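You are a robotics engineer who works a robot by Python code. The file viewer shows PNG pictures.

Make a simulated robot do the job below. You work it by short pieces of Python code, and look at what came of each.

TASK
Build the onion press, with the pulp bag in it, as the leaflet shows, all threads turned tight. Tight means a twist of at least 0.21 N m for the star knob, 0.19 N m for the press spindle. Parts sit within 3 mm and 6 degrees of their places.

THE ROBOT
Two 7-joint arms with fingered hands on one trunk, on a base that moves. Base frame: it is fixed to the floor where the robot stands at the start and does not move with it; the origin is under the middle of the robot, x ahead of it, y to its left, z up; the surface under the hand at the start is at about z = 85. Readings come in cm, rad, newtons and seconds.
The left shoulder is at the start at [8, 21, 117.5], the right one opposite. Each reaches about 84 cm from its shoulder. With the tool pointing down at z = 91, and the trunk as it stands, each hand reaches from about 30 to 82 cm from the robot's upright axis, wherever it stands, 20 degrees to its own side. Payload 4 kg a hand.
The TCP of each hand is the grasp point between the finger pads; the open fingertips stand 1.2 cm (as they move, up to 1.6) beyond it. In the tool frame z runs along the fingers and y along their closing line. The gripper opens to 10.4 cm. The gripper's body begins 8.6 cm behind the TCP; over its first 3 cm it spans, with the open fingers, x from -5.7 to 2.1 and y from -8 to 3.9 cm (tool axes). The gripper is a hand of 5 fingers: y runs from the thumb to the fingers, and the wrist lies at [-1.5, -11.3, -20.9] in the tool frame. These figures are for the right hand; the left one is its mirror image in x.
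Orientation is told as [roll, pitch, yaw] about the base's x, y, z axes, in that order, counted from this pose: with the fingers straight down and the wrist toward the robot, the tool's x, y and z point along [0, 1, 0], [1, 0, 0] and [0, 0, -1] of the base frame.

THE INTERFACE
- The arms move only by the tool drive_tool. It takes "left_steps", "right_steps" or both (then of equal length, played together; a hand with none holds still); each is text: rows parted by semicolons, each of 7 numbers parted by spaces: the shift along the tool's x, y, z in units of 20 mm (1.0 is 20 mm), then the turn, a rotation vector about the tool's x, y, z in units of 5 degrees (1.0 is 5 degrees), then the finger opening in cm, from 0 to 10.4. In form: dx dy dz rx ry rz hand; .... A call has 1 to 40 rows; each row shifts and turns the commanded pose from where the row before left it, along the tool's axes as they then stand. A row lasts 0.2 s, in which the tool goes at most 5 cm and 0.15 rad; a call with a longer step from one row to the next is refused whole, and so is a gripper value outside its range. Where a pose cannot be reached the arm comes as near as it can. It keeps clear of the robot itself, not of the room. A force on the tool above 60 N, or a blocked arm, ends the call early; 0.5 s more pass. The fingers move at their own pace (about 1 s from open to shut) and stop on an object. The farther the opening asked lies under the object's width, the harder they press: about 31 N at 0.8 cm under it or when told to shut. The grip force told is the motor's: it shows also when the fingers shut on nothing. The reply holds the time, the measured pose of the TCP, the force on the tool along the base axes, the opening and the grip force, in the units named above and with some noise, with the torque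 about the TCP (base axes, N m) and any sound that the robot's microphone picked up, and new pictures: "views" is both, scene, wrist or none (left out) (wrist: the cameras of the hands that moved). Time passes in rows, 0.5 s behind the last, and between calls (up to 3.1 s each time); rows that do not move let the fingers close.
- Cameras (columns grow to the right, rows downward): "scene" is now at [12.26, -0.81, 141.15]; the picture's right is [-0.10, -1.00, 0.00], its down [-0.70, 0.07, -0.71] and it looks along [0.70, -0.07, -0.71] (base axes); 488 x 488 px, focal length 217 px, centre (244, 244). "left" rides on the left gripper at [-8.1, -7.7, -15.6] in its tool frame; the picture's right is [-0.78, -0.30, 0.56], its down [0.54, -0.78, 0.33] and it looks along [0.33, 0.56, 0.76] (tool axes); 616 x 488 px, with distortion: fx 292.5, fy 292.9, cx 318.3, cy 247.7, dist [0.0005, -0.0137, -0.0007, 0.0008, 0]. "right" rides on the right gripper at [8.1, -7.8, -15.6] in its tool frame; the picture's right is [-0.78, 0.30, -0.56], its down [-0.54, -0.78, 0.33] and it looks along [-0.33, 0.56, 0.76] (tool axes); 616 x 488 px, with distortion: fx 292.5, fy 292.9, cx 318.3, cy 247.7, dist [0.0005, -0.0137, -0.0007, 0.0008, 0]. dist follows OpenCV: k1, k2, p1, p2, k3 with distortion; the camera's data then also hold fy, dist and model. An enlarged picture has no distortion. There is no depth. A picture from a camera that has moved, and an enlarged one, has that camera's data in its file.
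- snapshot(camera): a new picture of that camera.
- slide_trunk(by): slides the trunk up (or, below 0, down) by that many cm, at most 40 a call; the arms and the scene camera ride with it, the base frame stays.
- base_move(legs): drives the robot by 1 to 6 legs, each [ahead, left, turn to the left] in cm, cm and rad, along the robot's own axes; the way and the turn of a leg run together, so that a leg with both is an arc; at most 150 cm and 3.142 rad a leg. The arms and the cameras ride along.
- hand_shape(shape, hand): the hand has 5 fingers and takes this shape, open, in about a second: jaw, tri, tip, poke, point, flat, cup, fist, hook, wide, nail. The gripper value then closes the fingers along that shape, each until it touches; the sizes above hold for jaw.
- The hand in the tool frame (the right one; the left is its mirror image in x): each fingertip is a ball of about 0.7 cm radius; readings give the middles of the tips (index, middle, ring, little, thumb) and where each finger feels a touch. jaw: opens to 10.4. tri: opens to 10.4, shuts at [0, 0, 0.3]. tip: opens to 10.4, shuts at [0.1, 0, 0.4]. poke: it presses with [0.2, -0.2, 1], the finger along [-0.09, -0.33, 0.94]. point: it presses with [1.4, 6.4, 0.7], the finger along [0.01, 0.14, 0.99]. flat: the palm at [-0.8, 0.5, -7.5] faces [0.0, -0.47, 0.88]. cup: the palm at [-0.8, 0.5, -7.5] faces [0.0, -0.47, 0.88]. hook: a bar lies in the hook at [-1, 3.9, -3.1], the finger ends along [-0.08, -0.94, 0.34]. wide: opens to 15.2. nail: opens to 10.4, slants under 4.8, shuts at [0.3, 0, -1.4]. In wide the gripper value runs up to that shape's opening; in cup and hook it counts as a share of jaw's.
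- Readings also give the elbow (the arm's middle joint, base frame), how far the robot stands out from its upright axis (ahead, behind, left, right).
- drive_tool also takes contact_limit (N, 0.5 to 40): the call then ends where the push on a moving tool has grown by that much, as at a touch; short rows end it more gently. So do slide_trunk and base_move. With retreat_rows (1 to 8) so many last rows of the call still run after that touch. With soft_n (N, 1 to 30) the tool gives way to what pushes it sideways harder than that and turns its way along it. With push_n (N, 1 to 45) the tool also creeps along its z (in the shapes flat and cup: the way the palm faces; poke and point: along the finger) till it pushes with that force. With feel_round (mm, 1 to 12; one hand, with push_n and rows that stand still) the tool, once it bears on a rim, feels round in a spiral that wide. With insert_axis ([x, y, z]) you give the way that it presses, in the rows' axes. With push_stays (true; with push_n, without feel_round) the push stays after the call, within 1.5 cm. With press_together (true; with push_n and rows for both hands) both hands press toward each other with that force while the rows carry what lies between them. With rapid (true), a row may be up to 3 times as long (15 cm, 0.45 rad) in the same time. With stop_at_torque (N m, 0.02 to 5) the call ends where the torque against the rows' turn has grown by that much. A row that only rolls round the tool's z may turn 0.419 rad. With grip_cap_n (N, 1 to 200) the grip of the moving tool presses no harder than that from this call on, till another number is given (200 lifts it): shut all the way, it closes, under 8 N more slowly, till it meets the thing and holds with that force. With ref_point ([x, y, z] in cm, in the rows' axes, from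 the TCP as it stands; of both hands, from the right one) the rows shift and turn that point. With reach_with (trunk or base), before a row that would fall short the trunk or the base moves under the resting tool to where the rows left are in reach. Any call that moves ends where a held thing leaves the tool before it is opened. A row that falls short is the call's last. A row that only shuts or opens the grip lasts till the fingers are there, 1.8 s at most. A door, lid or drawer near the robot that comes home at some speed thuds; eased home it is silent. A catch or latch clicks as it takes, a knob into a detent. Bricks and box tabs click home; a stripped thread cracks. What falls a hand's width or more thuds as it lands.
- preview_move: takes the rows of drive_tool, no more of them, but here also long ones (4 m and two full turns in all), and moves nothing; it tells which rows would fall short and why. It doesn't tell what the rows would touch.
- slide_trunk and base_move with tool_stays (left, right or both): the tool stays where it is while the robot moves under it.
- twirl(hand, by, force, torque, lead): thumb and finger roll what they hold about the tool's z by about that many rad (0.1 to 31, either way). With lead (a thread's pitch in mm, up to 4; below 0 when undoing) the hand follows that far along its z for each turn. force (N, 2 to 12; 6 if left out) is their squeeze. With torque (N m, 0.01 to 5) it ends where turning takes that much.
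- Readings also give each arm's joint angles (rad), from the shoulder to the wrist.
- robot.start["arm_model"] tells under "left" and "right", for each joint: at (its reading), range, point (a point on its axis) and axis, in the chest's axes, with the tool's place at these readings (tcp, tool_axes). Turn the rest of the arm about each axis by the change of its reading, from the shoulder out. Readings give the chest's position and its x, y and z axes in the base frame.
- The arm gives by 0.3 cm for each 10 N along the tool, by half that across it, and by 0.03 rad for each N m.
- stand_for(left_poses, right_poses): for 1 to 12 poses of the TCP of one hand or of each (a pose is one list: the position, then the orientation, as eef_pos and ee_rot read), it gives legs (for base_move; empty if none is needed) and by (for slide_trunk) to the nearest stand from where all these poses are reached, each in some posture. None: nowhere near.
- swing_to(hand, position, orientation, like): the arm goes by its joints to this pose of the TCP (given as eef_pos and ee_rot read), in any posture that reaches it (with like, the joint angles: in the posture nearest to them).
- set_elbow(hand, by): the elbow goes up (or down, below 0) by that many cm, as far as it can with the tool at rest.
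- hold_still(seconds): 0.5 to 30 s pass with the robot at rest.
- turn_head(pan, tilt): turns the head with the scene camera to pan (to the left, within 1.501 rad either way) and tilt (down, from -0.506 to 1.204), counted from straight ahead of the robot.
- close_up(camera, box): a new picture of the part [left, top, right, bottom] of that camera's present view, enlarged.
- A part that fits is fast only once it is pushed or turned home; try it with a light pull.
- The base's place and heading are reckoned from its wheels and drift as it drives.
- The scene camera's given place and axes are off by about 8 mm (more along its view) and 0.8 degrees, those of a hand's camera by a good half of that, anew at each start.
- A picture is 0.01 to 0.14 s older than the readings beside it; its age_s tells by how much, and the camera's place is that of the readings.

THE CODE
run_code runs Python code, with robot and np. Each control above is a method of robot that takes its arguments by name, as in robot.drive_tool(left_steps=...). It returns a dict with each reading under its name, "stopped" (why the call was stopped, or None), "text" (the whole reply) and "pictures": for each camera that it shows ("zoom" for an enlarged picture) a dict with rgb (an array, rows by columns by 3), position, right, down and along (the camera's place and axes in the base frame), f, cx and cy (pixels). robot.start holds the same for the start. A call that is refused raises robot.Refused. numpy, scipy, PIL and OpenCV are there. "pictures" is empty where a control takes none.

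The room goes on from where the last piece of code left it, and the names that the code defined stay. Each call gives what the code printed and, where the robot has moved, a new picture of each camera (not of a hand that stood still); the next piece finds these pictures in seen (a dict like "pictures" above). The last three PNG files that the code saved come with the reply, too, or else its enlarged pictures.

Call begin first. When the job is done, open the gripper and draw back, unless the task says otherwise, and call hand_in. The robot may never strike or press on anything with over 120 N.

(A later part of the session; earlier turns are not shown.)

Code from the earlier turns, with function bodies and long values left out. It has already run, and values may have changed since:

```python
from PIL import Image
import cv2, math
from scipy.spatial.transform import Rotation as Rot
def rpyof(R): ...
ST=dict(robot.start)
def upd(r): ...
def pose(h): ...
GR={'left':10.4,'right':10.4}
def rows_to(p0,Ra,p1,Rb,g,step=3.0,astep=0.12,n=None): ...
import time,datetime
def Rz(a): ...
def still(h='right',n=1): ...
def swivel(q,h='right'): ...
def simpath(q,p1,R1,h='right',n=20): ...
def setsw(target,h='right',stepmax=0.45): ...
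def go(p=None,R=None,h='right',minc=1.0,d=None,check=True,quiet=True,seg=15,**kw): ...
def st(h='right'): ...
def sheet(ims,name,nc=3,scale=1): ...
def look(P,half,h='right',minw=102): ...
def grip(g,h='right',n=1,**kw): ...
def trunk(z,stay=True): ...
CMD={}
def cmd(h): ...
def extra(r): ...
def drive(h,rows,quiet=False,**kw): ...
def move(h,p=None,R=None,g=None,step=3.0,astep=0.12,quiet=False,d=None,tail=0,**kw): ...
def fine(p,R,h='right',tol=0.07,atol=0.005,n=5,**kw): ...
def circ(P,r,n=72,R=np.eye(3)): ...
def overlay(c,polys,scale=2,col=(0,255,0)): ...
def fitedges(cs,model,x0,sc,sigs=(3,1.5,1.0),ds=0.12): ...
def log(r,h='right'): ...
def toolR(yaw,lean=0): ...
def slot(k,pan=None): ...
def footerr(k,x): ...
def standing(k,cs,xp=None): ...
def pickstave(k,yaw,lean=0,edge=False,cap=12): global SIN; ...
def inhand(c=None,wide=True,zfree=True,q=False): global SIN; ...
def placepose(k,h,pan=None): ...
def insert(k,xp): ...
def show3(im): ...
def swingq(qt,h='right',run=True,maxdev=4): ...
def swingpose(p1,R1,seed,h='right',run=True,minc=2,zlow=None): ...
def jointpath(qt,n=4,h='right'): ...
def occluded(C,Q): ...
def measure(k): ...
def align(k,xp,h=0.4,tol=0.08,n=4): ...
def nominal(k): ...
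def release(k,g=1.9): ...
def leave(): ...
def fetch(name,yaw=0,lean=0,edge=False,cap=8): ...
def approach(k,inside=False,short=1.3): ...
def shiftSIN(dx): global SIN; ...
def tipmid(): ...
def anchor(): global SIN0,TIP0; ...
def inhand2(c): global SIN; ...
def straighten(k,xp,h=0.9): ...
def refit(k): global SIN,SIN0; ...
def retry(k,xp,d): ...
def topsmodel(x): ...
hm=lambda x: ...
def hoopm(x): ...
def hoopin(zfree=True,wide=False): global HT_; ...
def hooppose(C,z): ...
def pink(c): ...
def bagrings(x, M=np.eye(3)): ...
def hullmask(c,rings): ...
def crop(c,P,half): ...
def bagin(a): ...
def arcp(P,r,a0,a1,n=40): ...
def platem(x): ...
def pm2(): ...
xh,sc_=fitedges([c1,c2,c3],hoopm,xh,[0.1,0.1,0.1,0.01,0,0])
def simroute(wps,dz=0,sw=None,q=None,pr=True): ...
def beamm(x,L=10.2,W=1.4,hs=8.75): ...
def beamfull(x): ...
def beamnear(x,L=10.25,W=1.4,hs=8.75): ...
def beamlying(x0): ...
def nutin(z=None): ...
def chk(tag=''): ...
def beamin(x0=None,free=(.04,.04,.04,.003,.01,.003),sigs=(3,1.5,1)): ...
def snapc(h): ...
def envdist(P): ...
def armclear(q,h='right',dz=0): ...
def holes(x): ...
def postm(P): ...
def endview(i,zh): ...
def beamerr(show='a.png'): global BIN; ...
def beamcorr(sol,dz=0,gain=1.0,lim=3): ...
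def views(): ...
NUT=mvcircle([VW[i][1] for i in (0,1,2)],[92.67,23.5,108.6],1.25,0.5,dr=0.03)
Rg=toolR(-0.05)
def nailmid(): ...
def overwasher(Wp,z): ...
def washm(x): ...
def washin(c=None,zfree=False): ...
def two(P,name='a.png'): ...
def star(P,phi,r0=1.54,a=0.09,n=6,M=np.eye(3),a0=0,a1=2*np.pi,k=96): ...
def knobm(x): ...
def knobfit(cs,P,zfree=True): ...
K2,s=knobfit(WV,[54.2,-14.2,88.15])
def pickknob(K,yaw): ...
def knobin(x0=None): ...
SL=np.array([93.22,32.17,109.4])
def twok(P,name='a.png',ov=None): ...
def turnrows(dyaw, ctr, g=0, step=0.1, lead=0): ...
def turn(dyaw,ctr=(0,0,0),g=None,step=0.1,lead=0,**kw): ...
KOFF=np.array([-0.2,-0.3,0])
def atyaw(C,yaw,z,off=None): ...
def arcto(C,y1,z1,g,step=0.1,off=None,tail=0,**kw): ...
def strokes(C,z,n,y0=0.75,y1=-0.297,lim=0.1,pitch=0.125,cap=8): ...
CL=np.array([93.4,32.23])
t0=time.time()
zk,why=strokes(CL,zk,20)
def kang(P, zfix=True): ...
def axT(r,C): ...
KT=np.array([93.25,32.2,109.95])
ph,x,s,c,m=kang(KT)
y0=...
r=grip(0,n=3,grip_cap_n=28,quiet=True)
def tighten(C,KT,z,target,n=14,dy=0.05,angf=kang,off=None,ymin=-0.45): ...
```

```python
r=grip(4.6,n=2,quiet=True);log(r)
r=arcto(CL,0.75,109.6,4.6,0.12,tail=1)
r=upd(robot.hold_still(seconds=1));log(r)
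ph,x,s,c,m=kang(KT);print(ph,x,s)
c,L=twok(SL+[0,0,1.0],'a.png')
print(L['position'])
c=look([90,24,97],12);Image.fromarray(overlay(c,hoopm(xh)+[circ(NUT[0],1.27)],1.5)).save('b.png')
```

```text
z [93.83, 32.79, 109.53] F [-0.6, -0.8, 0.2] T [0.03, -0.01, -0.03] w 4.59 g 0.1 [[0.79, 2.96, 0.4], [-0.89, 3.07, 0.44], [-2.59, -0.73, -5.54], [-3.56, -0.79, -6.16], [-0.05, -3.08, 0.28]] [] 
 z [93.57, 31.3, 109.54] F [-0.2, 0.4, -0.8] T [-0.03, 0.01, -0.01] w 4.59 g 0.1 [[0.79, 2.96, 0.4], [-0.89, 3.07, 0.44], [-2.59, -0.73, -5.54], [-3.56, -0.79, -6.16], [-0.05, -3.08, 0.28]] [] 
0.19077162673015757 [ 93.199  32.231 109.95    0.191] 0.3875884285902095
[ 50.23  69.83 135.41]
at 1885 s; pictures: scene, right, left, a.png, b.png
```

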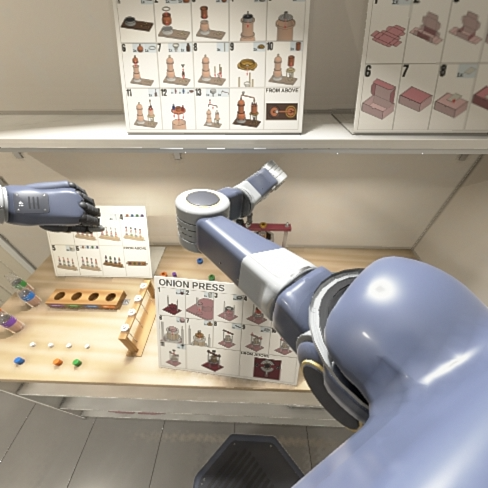

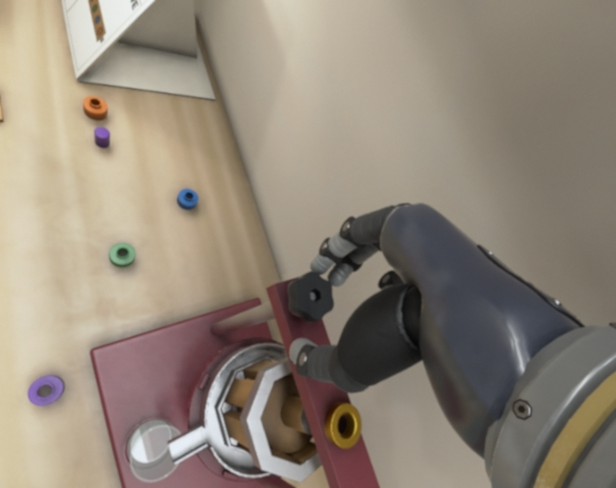

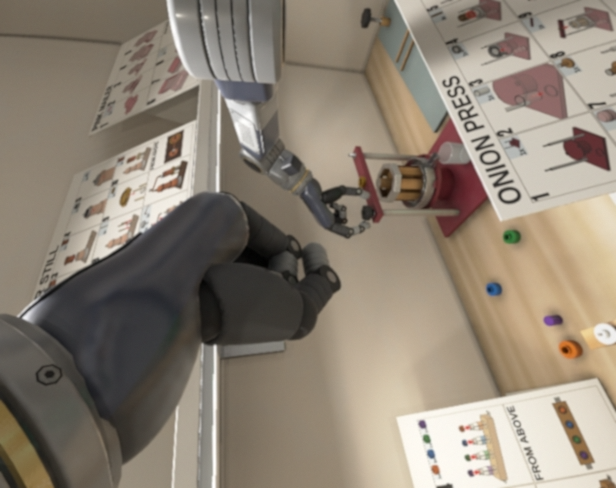

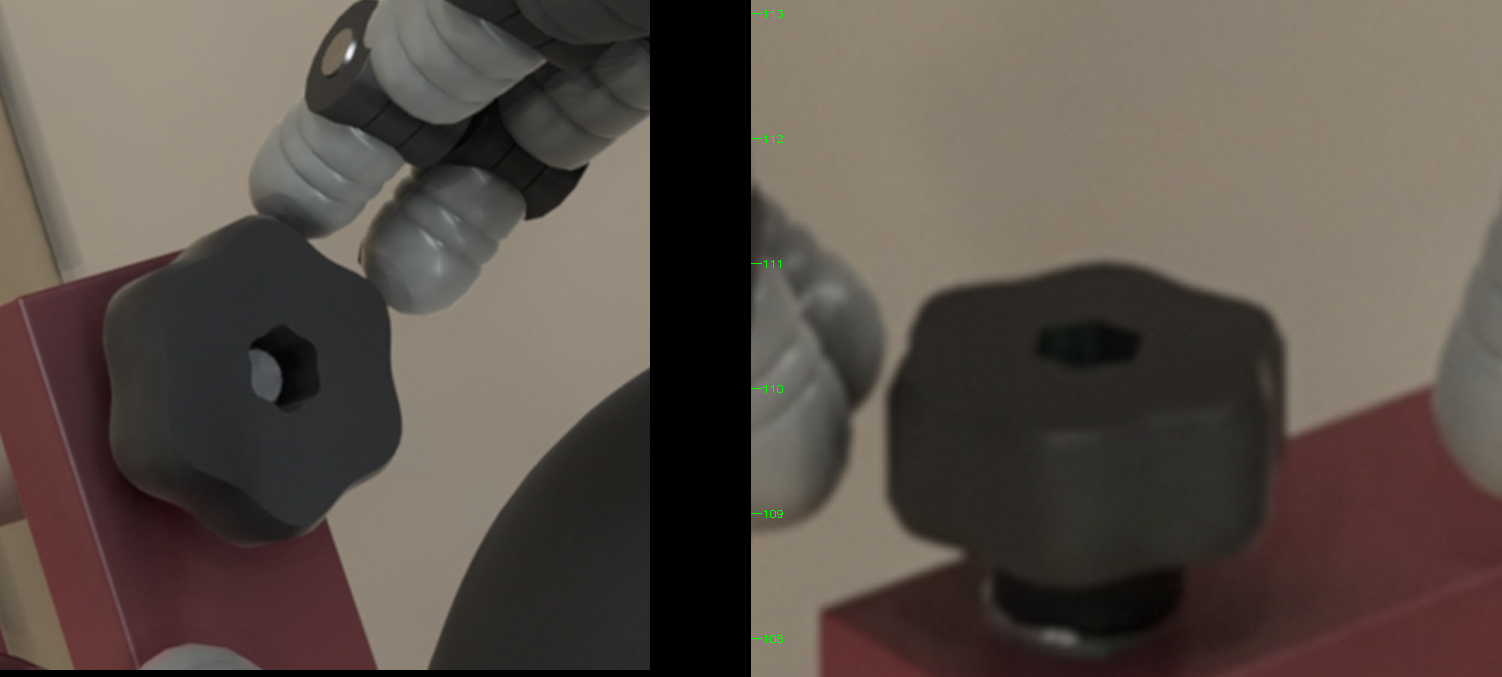

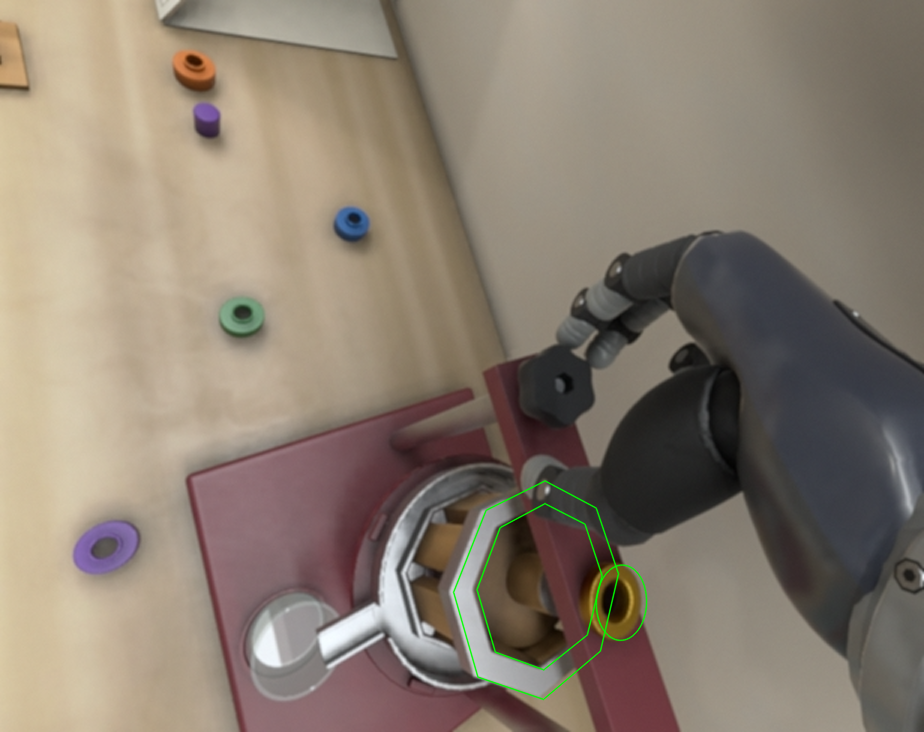

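```python
def relrows(dyaw,off,g,shift=(0,0,0),step=0.025):
    p,R=pose('right');n=max(1,int(math.ceil(abs(dyaw)/step-1e-6)));rows=[];C=p+R@np.array(off);pp,RR=p,R
    for i in range(1,n+1):
        Ri=Rz(dyaw*i/n)@R;pi=C+Rz(dyaw*i/n)@(p-C)+np.array(shift)*i/n
        rows+=rows_to(pp,RR,pi,Ri,g,n=1);pp,RR=pi,Ri
    return rows
def meanT(C,n=3):
    Ts=[];Fs=[]
    for i in range(n):
        r=upd(robot.hold_still(seconds=0.5));Ts.append(axT(r,C));Fs.append(r['right_contact_force'])
    return np.mean(Ts),np.mean(Fs,0),r
def tighten(C,KT,target,n=14,dy=0.06,angf=kang,off=(-0.2,-0.5,0),ymin=-0.45,kf=0.012):
    out=[];T,F,r=meanT(C,1)
    for i in range(n):
        if rpyof(pose('right')[1])[2]-dy<ymin: print('end of stroke');break
        sh=np.clip(kf*np.where(np.abs(F)>1.0,F,0)*[1,1,1.5],-0.12,0.12)
        r=drive('right',relrows(-dy,off,0,sh),quiet=True);ex=r['extra']
        T,F,r=meanT(C)
        a=angf(KT) if angf else (0,0,0)
        print(f"yaw {r['right_ee_rot'][2]:.3f} knob {a[0]:.3f} ({a[2]:.2f}) T {T:.3f}",np.round(F,1),r['right_eef_pos'],'w',r['right_width'],'g',r['right_grip_force'],ex or '');out.append(T)
        if T>=target or np.linalg.norm(F)>12: break
    CMD.pop('right',None)
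    return out
def regrip(C,ph,z,cap=24,lo=0.2):
    y0=ph-0.12
    while y0<lo: y0+=np.pi/3
    while y0>lo+np.pi/3: y0-=np.pi/3
    r=arcto(C,y0,z,4.6,0.12,tail=1)
    pt,Rt=atyaw(C,y0,z,np.array([-0.2,-0.4,0]));print('fine',fine(pt,Rt,n=3),y0)
    r=grip(0,n=3,grip_cap_n=cap,quiet=True);log(r)
pt,Rt=atyaw(CL,0.75,109.55);fine(pt,Rt)
regrip(CL,0.191,109.55,lo=0.3)
o=tighten(CL,KT,0.30,n=16)
```

```text
fine [ 0.005  0.037 -0.05 ] 1.1181975511965976
 z [93.38, 32.53, 109.46] F [-0.4, 1.0, 0.9] T [0.04, -0.01, -0.06] w 1.45 g 16.7 [[0.88, 0.92, 0.51], [-0.89, 1.21, 0.38], [-2.48, -0.79, -6.11], [-3.58, -0.76, -6.59], [0.11, -2.38, 0.23]] ['[[0.6, 0.59, 0.4], [-0.74, 0.87, 0.38], -, -, [-0.09, -2.07, 0.23]]'] 
yaw 1.059 knob 0.173 (0.40) T 0.046 [-0.1  1.3  0.2] [93.35, 32.54, 109.45] w 1.33 g 19.4 
yaw 1.000 knob 0.111 (0.35) T 0.113 [-2.   2.  -0.4] [93.3, 32.86, 109.56] w 1.24 g 23.9 
yaw 0.940 knob 0.124 (0.35) T 0.115 [-5.1  3.   0.1] [93.25, 33.01, 109.52] w 1.17 g 23.8 
yaw 0.880 knob 0.120 (0.36) T 0.061 [-4.   2.3 -0.3] [93.28, 32.94, 109.64] w 1.21 g 24.0 
yaw 0.826 knob 0.008 (0.34) T 0.170 [-2.1  2.5 -0.1] [93.36, 32.99, 109.5] w 1.13 g 24.2 
yaw 0.764 knob 1.035 (0.36) T 0.178 [-1.6  2.6 -0.6] [93.35, 33.02, 109.5] w 1.12 g 24.3 
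yaw 0.702 knob 1.028 (0.36) T 0.161 [-1.5  2.2  0.5] [93.39, 33.0, 109.5] w 1.11 g 25.0 
yaw 0.641 knob 0.952 (0.36) T 0.254 [-0.5  0.9 -0.2] [93.46, 32.96, 109.63] w 1.18 g 24.5 
yaw 0.581 knob 0.944 (0.37) T 0.223 [0.5 2.5 0.3] [93.38, 32.95, 109.47] w 1.17 g 24.4 
yaw 0.525 knob 0.949 (0.37) T 0.257 [2.  1.9 0. ] [93.45, 33.09, 109.65] w 1.16 g 23.9 
yaw 0.460 knob 0.828 (0.37) T 0.168 [ 0.9  1.9 -0.4] [93.53, 33.08, 109.51] w 1.19 g 23.9 
yaw 0.406 knob 0.787 (0.36) T 0.269 [2.3 2.8 0.2] [93.57, 33.05, 109.51] w 1.18 g 24.6 
yaw 0.339 knob 0.665 (0.35) T 0.215 [ 2.5  1.6 -0.2] [93.55, 32.95, 109.45] w 1.25 g 24.1 
yaw 0.283 knob 0.662 (0.36) T 0.240 [-1.8  1.7  0.2] [93.58, 33.0, 109.46] w 1.19 g 23.7 
yaw 0.218 knob 0.658 (0.37) T 0.263 [ 0.4  2.8 -0.6] [93.72, 32.99, 109.4] w 1.28 g 23.9 
yaw 0.166 knob 0.604 (0.37) T 0.336 [-0.4  3.4 -0.6] [93.72, 33.02, 109.56] w 1.29 g 23.8
at 1934 s; pictures: scene, right, 2166_zoom.png, 2171_zoom.png, 2176_zoom.png
```

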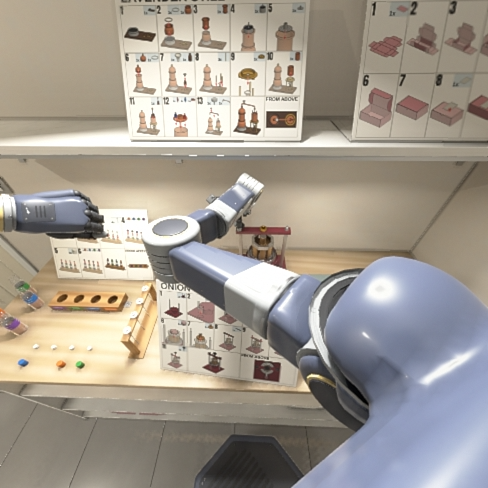

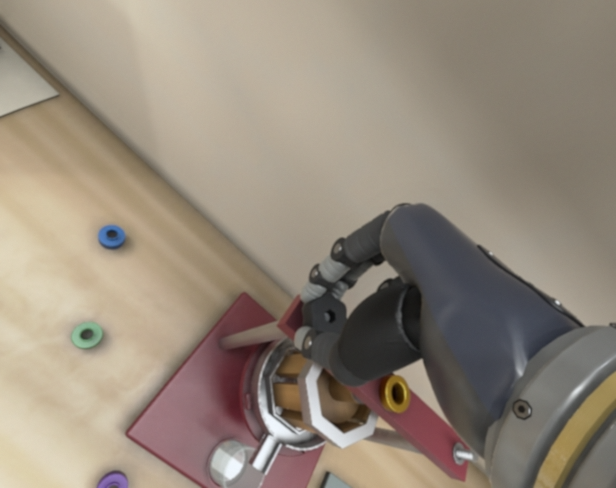

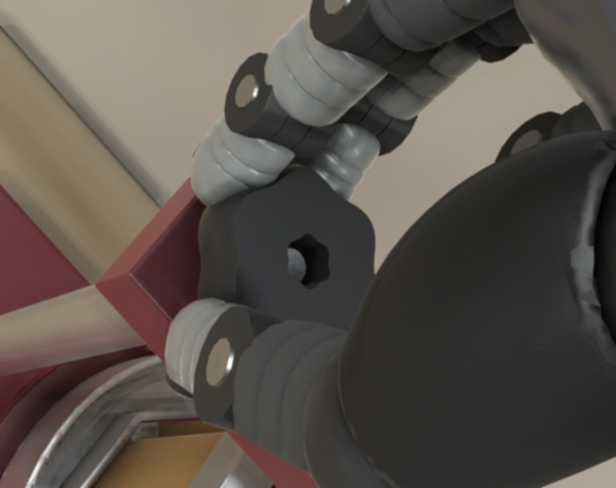

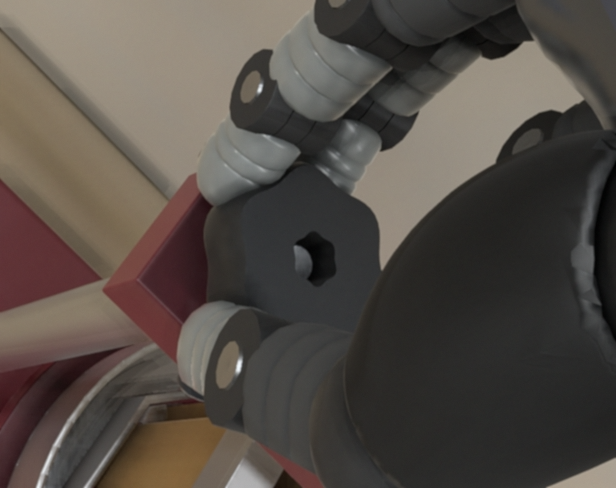

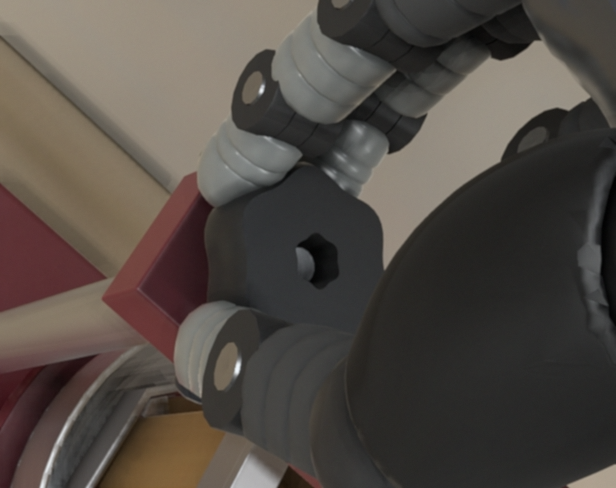

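```python
r=grip(5.0,n=2,grip_cap_n=8,quiet=True);log(r)
r=move('right',d=[-0.3,-0.3,2.2],step=0.6,contact_limit=4,quiet=True,tail=1);log(r)
still();ph,x,s,c,m=kang(KT);print('left knob angle',ph,x,s);PHL=ph
kw=dict(step=2.5,astep=0.1)
go([86,29,111.7],Rg,minc=0.5,**kw);go([78,10,108],Rg,**kw);go([72,-6,104],Rg,**kw)
trunk(141);setsw(-1.55)
go([58,-14,97],toolR(-0.4),**kw)
c1,x=pickknob(K2,-0.53)
KIN=(np.array([-0.2,-0.25,-0.17]),0.15)
c,x,m=knobin()
sheet([c1['rgb'],overlay(c,m(x),1)],'a.png',2)
```

```text
z [93.7, 32.81, 109.54] F [-0.8, 0.7, 0.9] T [0.0, 0.0, -0.02] w 5.05 g 0.0 [[0.85, 3.24, 0.35], [-0.77, 3.21, 0.36], [-2.41, -0.72, -5.51], [-3.61, -0.94, -6.19], [-0.04, -3.3, 0.28]] [] 
 z [93.39, 32.44, 111.78] F [0.4, -0.5, 0.4] T [0.0, -0.05, 0.01] w 5.05 g 0.0 [[0.85, 3.24, 0.35], [-0.77, 3.21, 0.36], [-2.41, -0.72, -5.51], [-3.66, -0.73, -6.24], [-0.04, -3.3, 0.28]] [] 
left knob angle 0.6052300236235338 [ 93.36   32.129 109.95    0.605] 0.41983952302466493
swivel -1.65
right pos [ 54.05 -14.24  90.35] rot [ 0.     0.003 -0.533] F [0.5, 0.0, -0.3] w 5.05 g 0.0 | sw -1.74 qm 0.50(j3) clr [7.4 5.9 7.7 6.7] zs 140.65
[ 53.853 -14.202  88.12    0.518   1.53    0.1  ] 0.33465857424372875
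 z [53.95, -14.33, 87.86] F [-0.8, 0.3, -0.2] T [0.03, -0.02, -0.01] w 5.05 g 0.0 [[0.85, 3.24, 0.35], [-0.77, 3.21, 0.36], [-2.41, -0.72, -5.51], [-3.66, -0.73, -6.24], [-0.04, -3.3, 0.28]] [] 
[-0.003 -0.058  0.03 ]
 z [53.89, -14.17, 87.91] F [-0.2, -0.3, 0.1] T [0.04, -0.01, 0.03] w 2.54 g 7.9 [[0.91, 1.89, 0.41], [-0.95, 1.95, 0.41], [-2.49, -0.65, -6.27], [-3.61, -0.71, -6.75], [0.02, -2.06, 0.35]] ['[[0.59, 1.33, 0.44], [-0.72, 1.39, 0.24], -, -, [-0.1, -1.49, 0.29]]'] 
 z [53.88, -14.29, 89.97] F [0.6, 0.8, -0.7] T [-0.01, 0.0, -0.03] w 2.54 g 8.1 [[0.91, 1.89, 0.41], [-0.95, 1.95, 0.41], [-2.41, -0.51, -6.48], [-3.67, -0.58, -6.94], [0.02, -2.06, 0.35]] ['[[0.55, 1.36, 0.37], [-0.71, 1.36, 0.28], -, -, [-0.14, -1.45, 0.32]]'] 
knob [ 53.864 -14.192  90.141  -0.533   0.      0.   ] 0.37 tool [ 0.08 -0.06 -0.17] free [ 53.898 -14.353  89.951  -0.512   0.034   0.   ] 0.38
at 1960 s; pictures: scene, right, left, a.png
```

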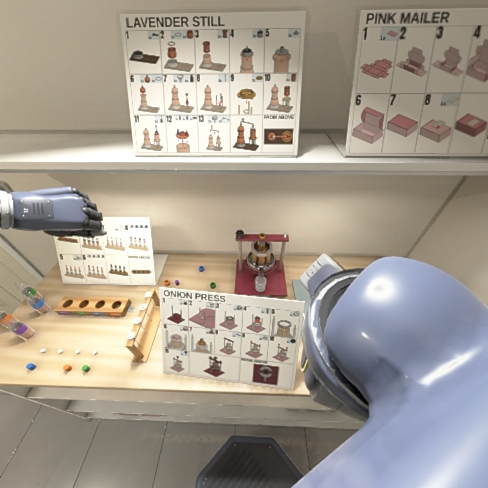

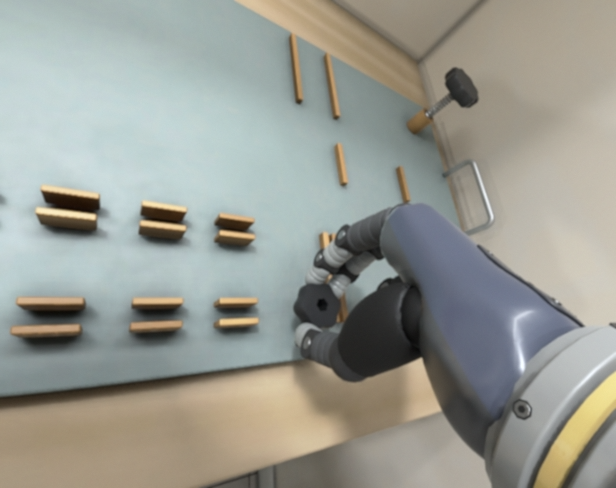

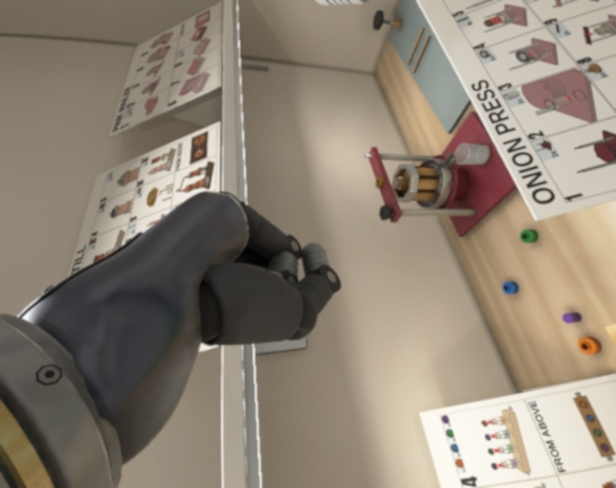

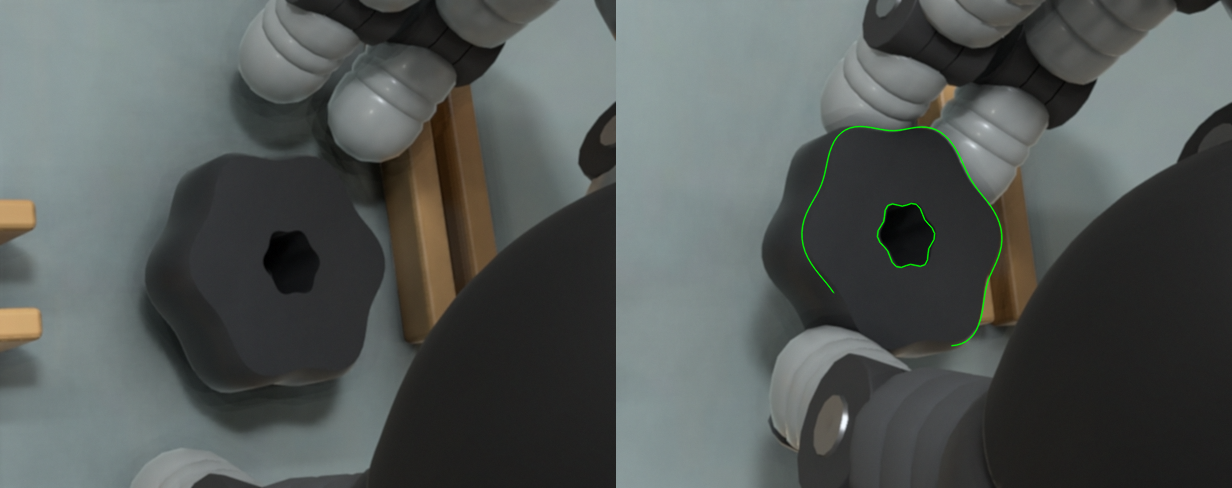

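```python
KIN=(np.array([0.05,-0.08,-0.17]),0.0)
kw=dict(step=2.0,astep=0.08)
go([60,-14,98],toolR(-0.3),**kw);go([72,-6,104],Rg,**kw)
trunk(136);setsw(-1.65)
go([78,8,109],Rg,**kw);go([85,14.5,112],Rg,**kw)
c,x,m=knobin();p,R=pose('right');KIN=(R.T@(x[:3]-p),x[3]-rpyof(R)[2])
SR=np.array([92.32,14.62,109.4])
pt=np.r_[SR[:2]-(Rg@KIN[0])[:2],111.9]
go(pt,Rg,step=1.2,contact_limit=4,minc=0.5);r=still();log(r);st()
c,x,m=knobin()
c,L=twok(SR+[0,0,1.0],ov=m(x)+[circ([SR[0],SR[1],107.93],0.8)])
```

```text
swivel -1.73
knob [ 84.888  14.465 112.13   -0.02    0.      0.   ] 0.5 tool [-0.12 -0.16 -0.17] free [ 84.9    14.445 112.111  -0.004   0.029   0.015] 0.48
 z [92.46, 14.82, 111.95] F [0.4, -0.1, -0.3] T [-0.03, -0.02, -0.01] w 2.4 g 6.1 [[0.8, 1.8, 0.38], [-0.95, 1.78, 0.27], [-2.49, -0.44, -6.5], [-3.67, -0.58, -6.94], [0.13, -2.2, 0.22]] ['[[0.56, 1.3, 0.42], [-0.6, 1.39, 0.23], -, -, [-0.1, -1.67, 0.3]]'] 
right pos [ 92.46  14.82 111.95] rot [-0.001 -0.003 -0.045] F [0.4, -0.1, -0.3] w 2.4 g 6.1 | sw -1.67 qm 0.71(j2) clr [16.3 14.8  1.3  1.2] zs 135.99
knob [ 92.272  14.887 112.119  -0.042   0.      0.   ] 0.48 tool [ 0.06 -0.19 -0.17] free [ 92.343  14.797 111.98   -0.025   0.027  -0.002] 0.47
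at 1975 s; pictures: scene, right, left, a.png
```

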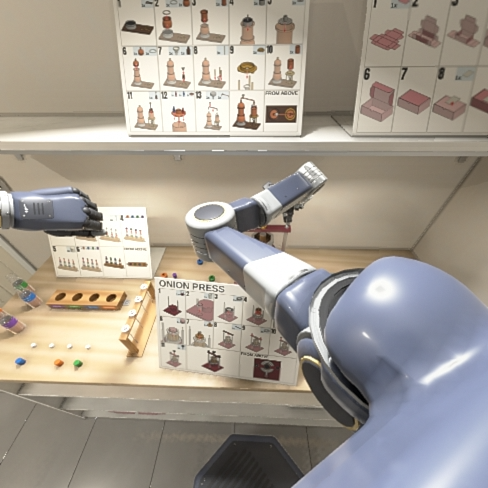

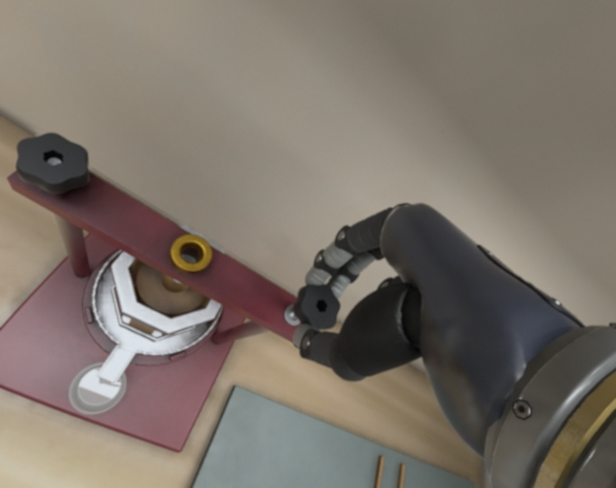

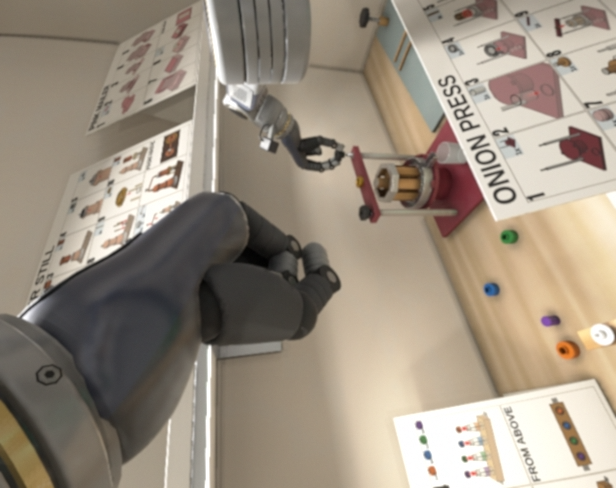

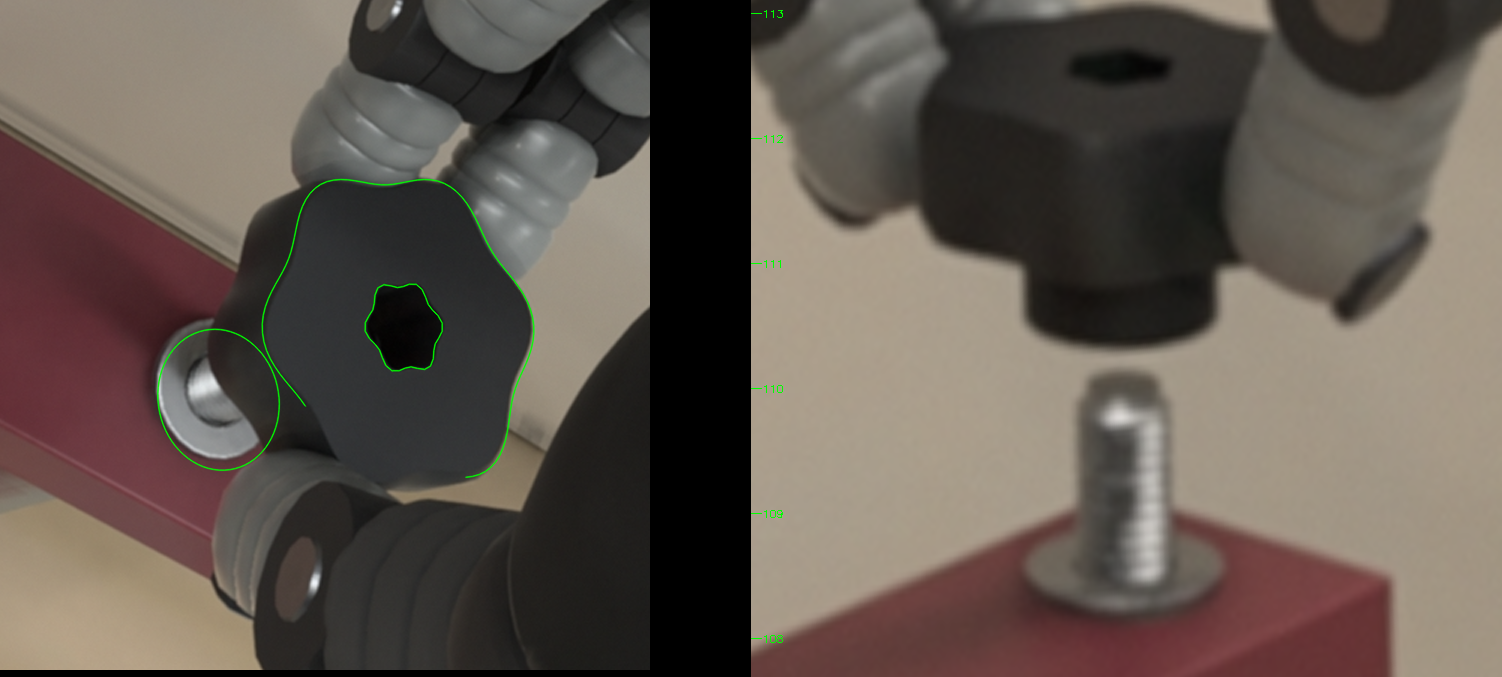

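```python
def rel(d,g=None,step=0.15,**kw):
    p,R=pose('right');g=GR['right'] if g is None else g
    return drive('right',rows_to(p,R,p+np.array(d),R,g,step),quiet=True,**kw)
r=rel([0.04,-0.08,-0.35],contact_limit=2);log(r)
r=rel([0,0,-1.6],step=0.12,contact_limit=2.5);log(r)
r=drive('right',[[0,0,0,0,0,0,0]]*4,quiet=True,push_n=3);log(r)
c,L=twok(SR+[0,0,1.0],'a.png')
```

```text
z [92.44, 14.7, 111.6] F [-0.1, 0.3, -0.4] T [-0.02, 0.02, 0.04] w 2.41 g 6.2 [[0.8, 1.8, 0.38], [-0.95, 1.78, 0.27], [-2.49, -0.44, -6.5], [-3.67, -0.58, -6.94], [0.13, -2.2, 0.22]] ['[[0.53, 1.33, 0.38], [-0.6, 1.36, 0.31], -, -, [-0.07, -1.68, 0.35]]'] 
  >> stopped in row 13 (right hand): the force on the tool changed by as much as was asked; the commanded pose now lies on the row's line, as far along as the tool got
 z [92.5, 14.62, 110.24] F [1.3, 0.8, -0.7] T [-0.02, -0.01, -0.03] w 2.57 g 6.9 [[0.89, 1.77, 0.32], [-0.91, 1.85, 0.44], [-2.49, -0.44, -6.5], [-3.67, -0.58, -6.94], [0.03, -2.14, 0.3]] ['[[0.55, 1.22, 0.32], [-0.75, 1.43, 0.4], -, -, [-0.24, -1.55, 0.33]]'] stopped in row 13 (right hand): the force on the tool changed by as much as was asked; the commanded pose now lies on the row's line, as far along as the tool got
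 z [92.58, 14.57, 110.2] F [1.3, 1.9, 3.6] T [0.02, 0.0, -0.01] w 2.51 g 8.2 [[0.91, 1.82, 0.4], [-0.91, 1.85, 0.44], [-2.49, -0.44, -6.5], [-3.67, -0.58, -6.94], [0.03, -2.14, 0.3]] ['[[0.63, 1.32, 0.29], [-0.69, 1.37, 0.42], -, -, [-0.22, -1.51, 0.29]]']
at 1981 s; pictures: scene, right, a.png
```

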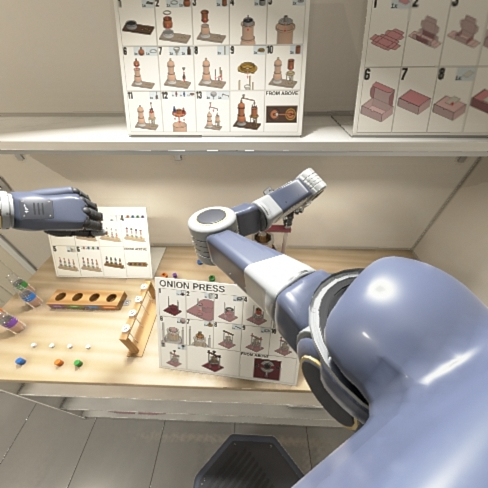

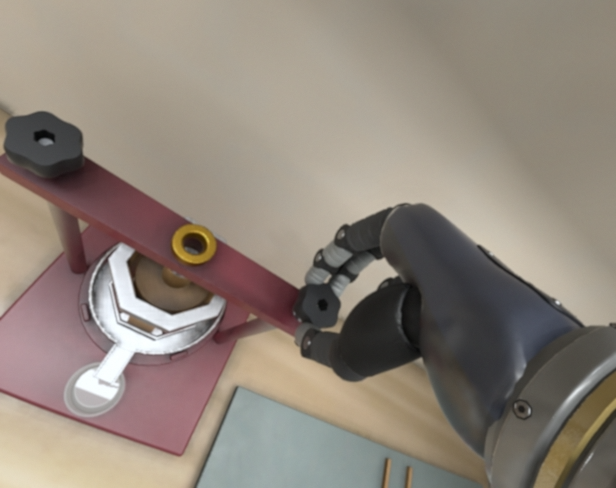

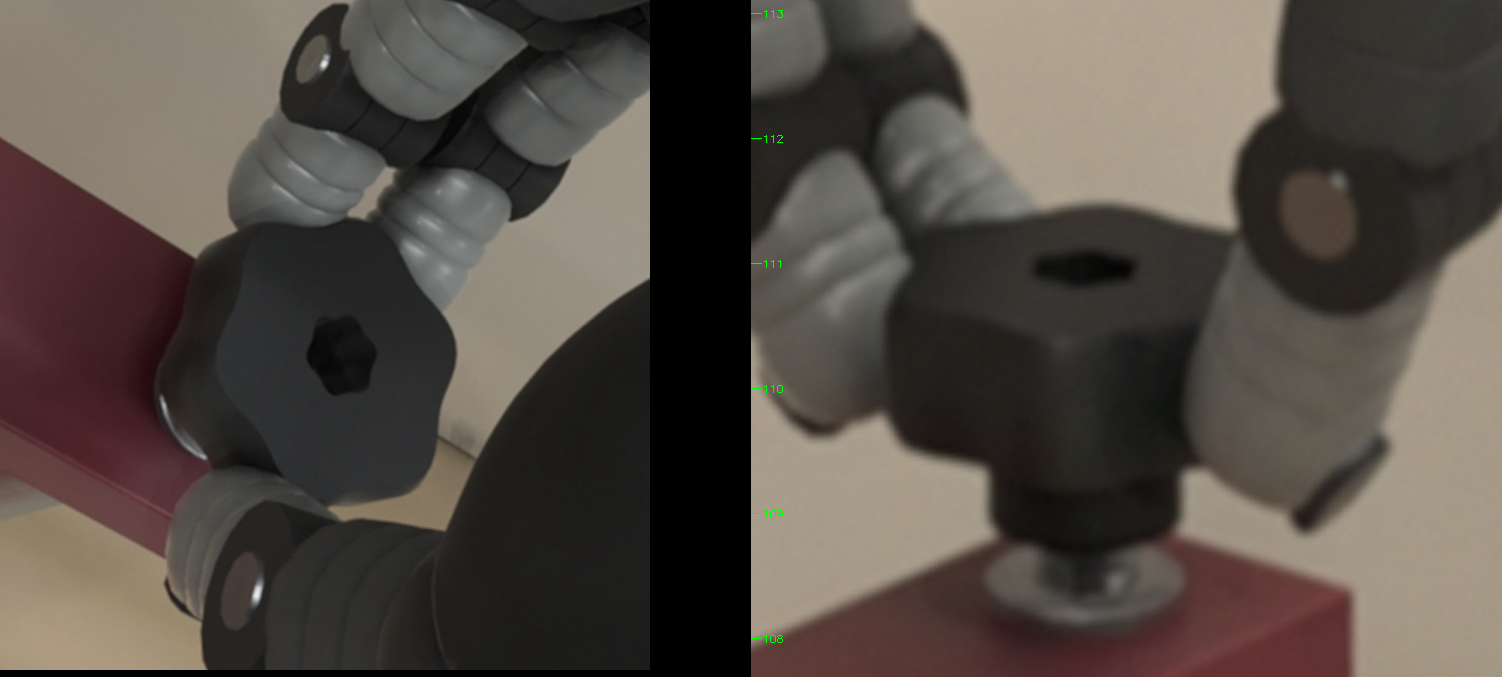

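```python
CR=np.array([92.45,14.64])
grip(4.6,n=2,quiet=True);CMD.pop('right',None)
r=arcto(CR,0.85,110.05,4.6,0.14,tail=1);log(r);st()
r=grip(0,n=3,grip_cap_n=8,quiet=True);log(r)
r=drive('right',relrows(-1.047,(-0.2,-0.3,0),0,step=0.1),quiet=True,push_n=3);log(r);st()
zk,why=strokes(CR,110.0,6,y0=0.85,y1=-0.197);print(zk,why)
grip(4.6,quiet=True);r=arcto(CR,0.85,zk,4.6,0.14,tail=1)
c,L=twok(SR+[0,0,1.0],'a.png')
```

```text
z [92.21, 14.86, 109.76] F [-0.4, 0.9, -0.2] T [0.02, -0.02, 0.02] w 4.57 g 0.0 [[0.88, 3.02, 0.41], [-0.87, 3.04, 0.44], [-2.49, -0.68, -5.48], [-3.6, -0.74, -6.21], [0.06, -3.18, 0.31]] [] 
right pos [ 92.21  14.86 109.76] rot [-0.001  0.006  0.848] F [-0.4, 0.9, -0.2] w 4.57 g 0.0 | sw -1.68 qm 0.44(j6) clr [13.4 11.9  2.8  3. ] zs 136.07
 z [92.18, 14.91, 109.77] F [-2.2, 0.4, -0.1] T [0.0, 0.01, 0.02] w 2.1 g 5.6 [[0.92, 1.54, 0.45], [-0.91, 1.84, 0.39], [-2.48, -0.7, -6.04], [-3.54, -0.81, -6.73], [-0.05, -2.1, 0.29]] ['[[0.51, 1.12, 0.45], [-0.69, 1.34, 0.43], -, -, [-0.07, -1.47, 0.36]]'] 
 z [92.67, 14.79, 109.7] F [-0.8, 3.5, 3.7] T [0.0, 0.03, 0.01] w 2.12 g 7.8 [[0.91, 1.46, 0.26], [-0.83, 1.77, 0.32], [-2.49, -0.5, -6.45], [-3.7, -0.59, -7.02], [0.04, -2.04, 0.31]] ['[[0.65, 1.02, 0.34], [-0.75, 1.3, 0.39], -, -, [-0.13, -1.46, 0.35]]'] 
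right pos [ 92.67  14.79 109.7 ] rot [ 0.006  0.    -0.198] F [-0.8, 3.5, 3.7] w 2.12 g 7.8 | sw -1.75 qm 0.80(j2) clr [13.8 12.3  3.3  3.2] zs 136.18
0 1998.7 [92.72, 14.81, 109.92] -0.199 F [-0.5, -1.6, -0.1] T [-0.01, -0.03, -0.02] w 2.12 2.05 sw -1.77 zs 136.09
1 2007.6 [92.87, 14.64, 110.18] -0.196 F [0.6, 2.5, -0.1] T [-0.02, 0.0, -0.01] w 2.34 2.16 sw -1.78 zs 136.19
2 2016.3 [92.87, 14.98, 110.2] -0.2 F [0.7, 0.9, 0.6] T [0.01, 0.0, 0.01] w 2.1 1.84 sw -1.76 zs 135.92
3 2024.8 [92.79, 14.82, 109.9] -0.195 F [1.4, 1.7, -1.5] T [-0.02, -0.02, 0.04] w 2.29 2.12 sw -1.76 zs 135.99
4 2033.6 [92.81, 14.81, 109.82] -0.198 F [-0.2, 2.2, 1.8] T [0.0, -0.02, 0.03] w 2.29 2.0 sw -1.78 zs 136.13
5 2042.2 [92.75, 14.74, 109.89] -0.194 F [2.5, 1.4, 0.6] T [-0.02, 0.01, 0.01] w 2.39 2.12 sw -1.77 zs 136.39
109.87502358093712 None
at 2046 s; pictures: scene, right, a.png
```

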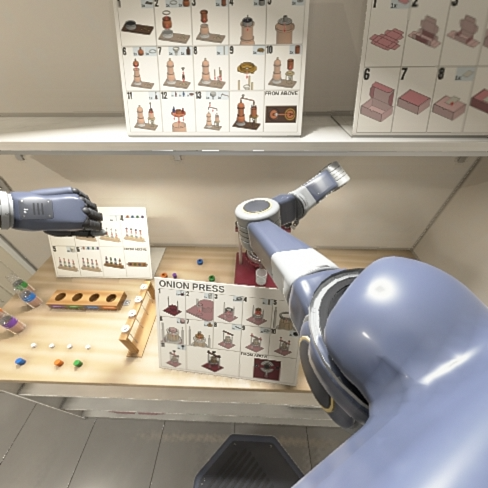

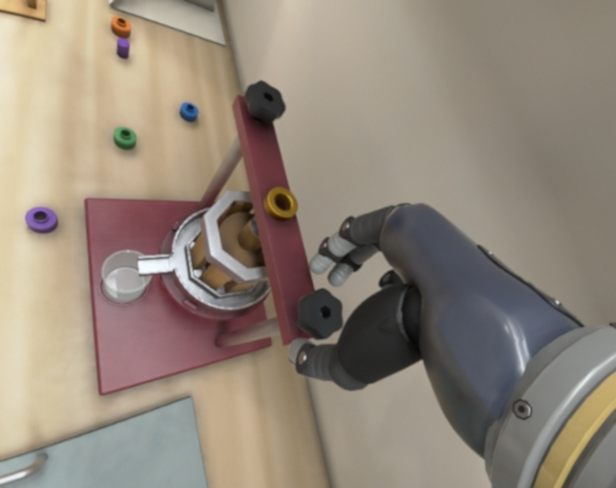

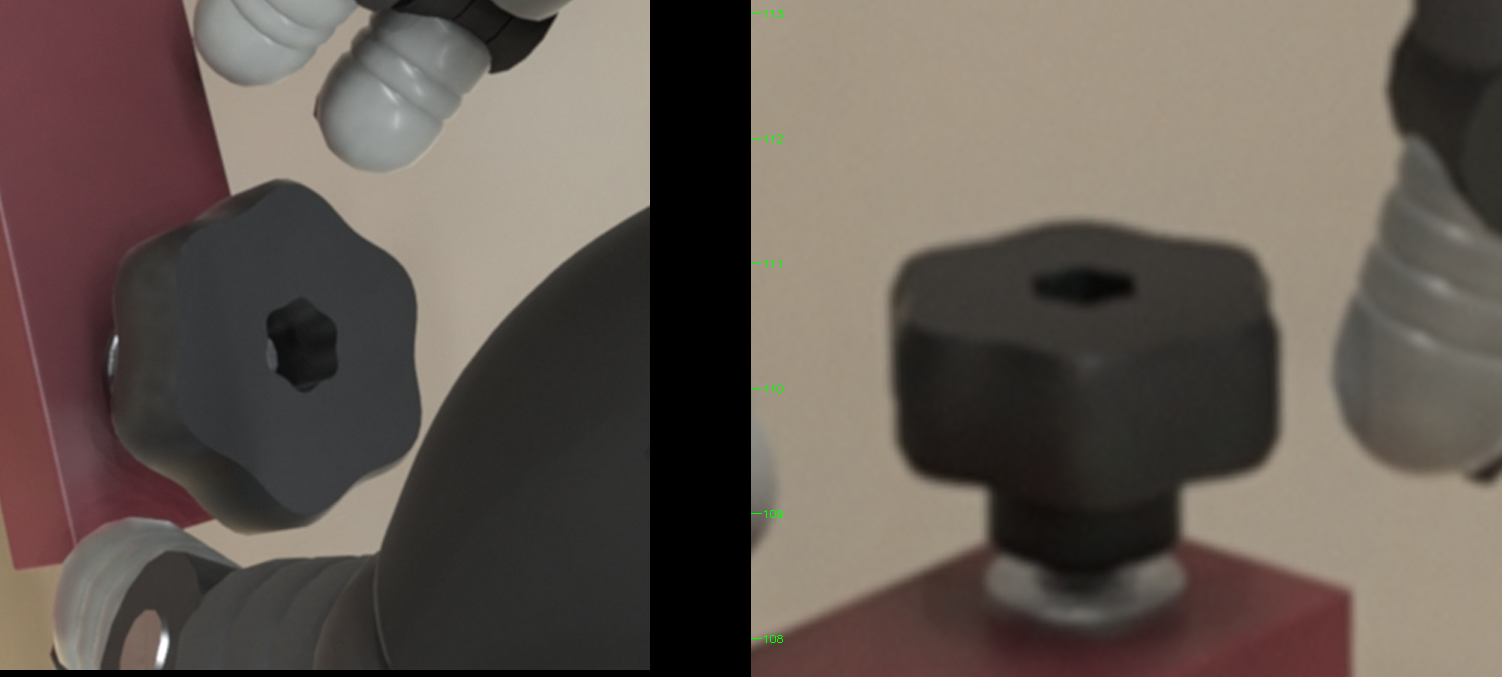

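```python
zk,why=strokes(CR,zk,20,y0=0.85,y1=-0.197);print(zk,why)
grip(4.6,quiet=True);r=upd(robot.hold_still(seconds=1));log(r)
KTR=np.array([92.3,14.65,109.95])
ph,x,s,c,m=kang(KTR);print(ph,x,s)
c,L=twok(SR+[0,0,1.0],'a.png')
```

```text
0 2052.0 [92.79, 14.88, 109.9] -0.197 F [-1.3, 0.5, -0.4] T [-0.01, 0.01, 0.03] w 1.84 1.89 sw -1.76 zs 135.92
1 2061.0 [92.8, 14.84, 109.76] -0.198 F [2.7, 0.1, -0.5] T [-0.01, -0.03, 0.01] w 2.08 2.19 sw -1.77 zs 136.04
2 2069.7 [92.9, 14.79, 109.97] -0.194 F [3.0, 0.6, 0.3] T [-0.02, -0.08, 0.05] w 2.13 1.88 sw -1.75 zs 136.05
3 2078.4 [92.84, 14.83, 109.87] -0.198 F [2.0, 4.1, -1.0] T [0.0, -0.01, 0.01] w 2.2 2.14 sw -1.76 zs 135.62
4 2087.2 [92.84, 14.88, 109.67] -0.199 F [-1.1, 1.4, -0.8] T [-0.03, -0.02, 0.03] w 2.02 2.06 sw -1.77 zs 135.67
5 2095.9 [92.83, 14.87, 109.79] -0.198 F [1.6, 0.8, 0.2] T [-0.01, 0.02, 0.0] w 2.38 2.17 sw -1.76 zs 135.7
6 2104.5 [92.8, 14.78, 109.72] -0.197 F [0.5, 0.9, 1.5] T [-0.01, -0.01, 0.02] w 2.02 2.03 sw -1.77 zs 135.54
7 2113.2 [92.72, 14.87, 109.64] -0.193 F [3.5, 1.8, -0.1] T [0.04, -0.02, 0.04] w 2.03 1.96 sw -1.76 zs 135.56
8 2122.5 [92.88, 14.82, 109.53] -0.197 F [-0.1, 0.5, 0.2] T [-0.02, -0.06, 0.02] w 2.19 2.1 sw -1.77 zs 135.34
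9 2132.1 [92.81, 14.85, 109.77] -0.194 F [0.7, 3.2, -0.1] T [0.04, -0.06, 0.03] w 2.06 1.88 sw -1.76 zs 135.6
10 2140.6 [92.85, 14.83, 109.69] -0.196 F [0.3, -0.2, -0.4] T [-0.01, -0.04, 0.0] w 2.1 1.88 sw -1.77 zs 135.72
11 2149.4 [92.87, 14.87, 109.7] -0.201 F [2.1, 1.8, 2.7] T [-0.05, 0.02, -0.01] w 1.97 1.91 sw -1.77 zs 135.57
12 2158.8 [92.71, 14.86, 109.52] -0.193 F [-0.7, 2.5, 0.3] T [0.0, 0.02, 0.04] w 2.23 1.86 sw -1.78 zs 135.51
13 2167.3 [92.81, 14.84, 109.6] -0.191 F [1.7, 1.4, 0.2] T [-0.04, -0.05, 0.03] w 2.14 2.03 sw -1.78 zs 135.54
14 2175.8 [92.74, 14.77, 109.51] -0.195 F [3.2, 0.8, 0.1] T [0.0, -0.03, 0.05] w 2.15 2.02 sw -1.77 zs 135.24
15 2184.3 [92.85, 14.98, 109.47] -0.202 F [3.2, 2.6, 0.2] T [0.01, -0.02, 0.05] w 2.02 1.99 sw -1.77 zs 135.44
  >> stopped in row 14 (right hand): the torque grew by the amount asked; the commanded pose is now the measured one
16 2194.7 [92.71, 14.98, 109.54] -0.192 F [1.3, 1.5, 0.0] T [0.0, -0.04, 0.14] w 2.01 1.88 sw -1.78 zs 135.62
109.52092372692564 stopped in row 14 (right hand): the torque grew by the amount asked; the commanded pose is now the measured one
 z [92.68, 14.98, 109.54] F [-0.9, 0.5, -0.4] T [0.0, 0.02, -0.02] w 4.57 g 0.1 [[0.9, 3.07, 0.38], [-0.93, 2.99, 0.4], [-2.5, -0.77, -5.51], [-3.58, -0.8, -6.16], [-0.05, -3.08, 0.26]] [] 
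0.311494265861905 [ 92.459  14.69  109.95    0.311] 0.46051728129917296
at 2197 s; pictures: scene, right, a.png
```

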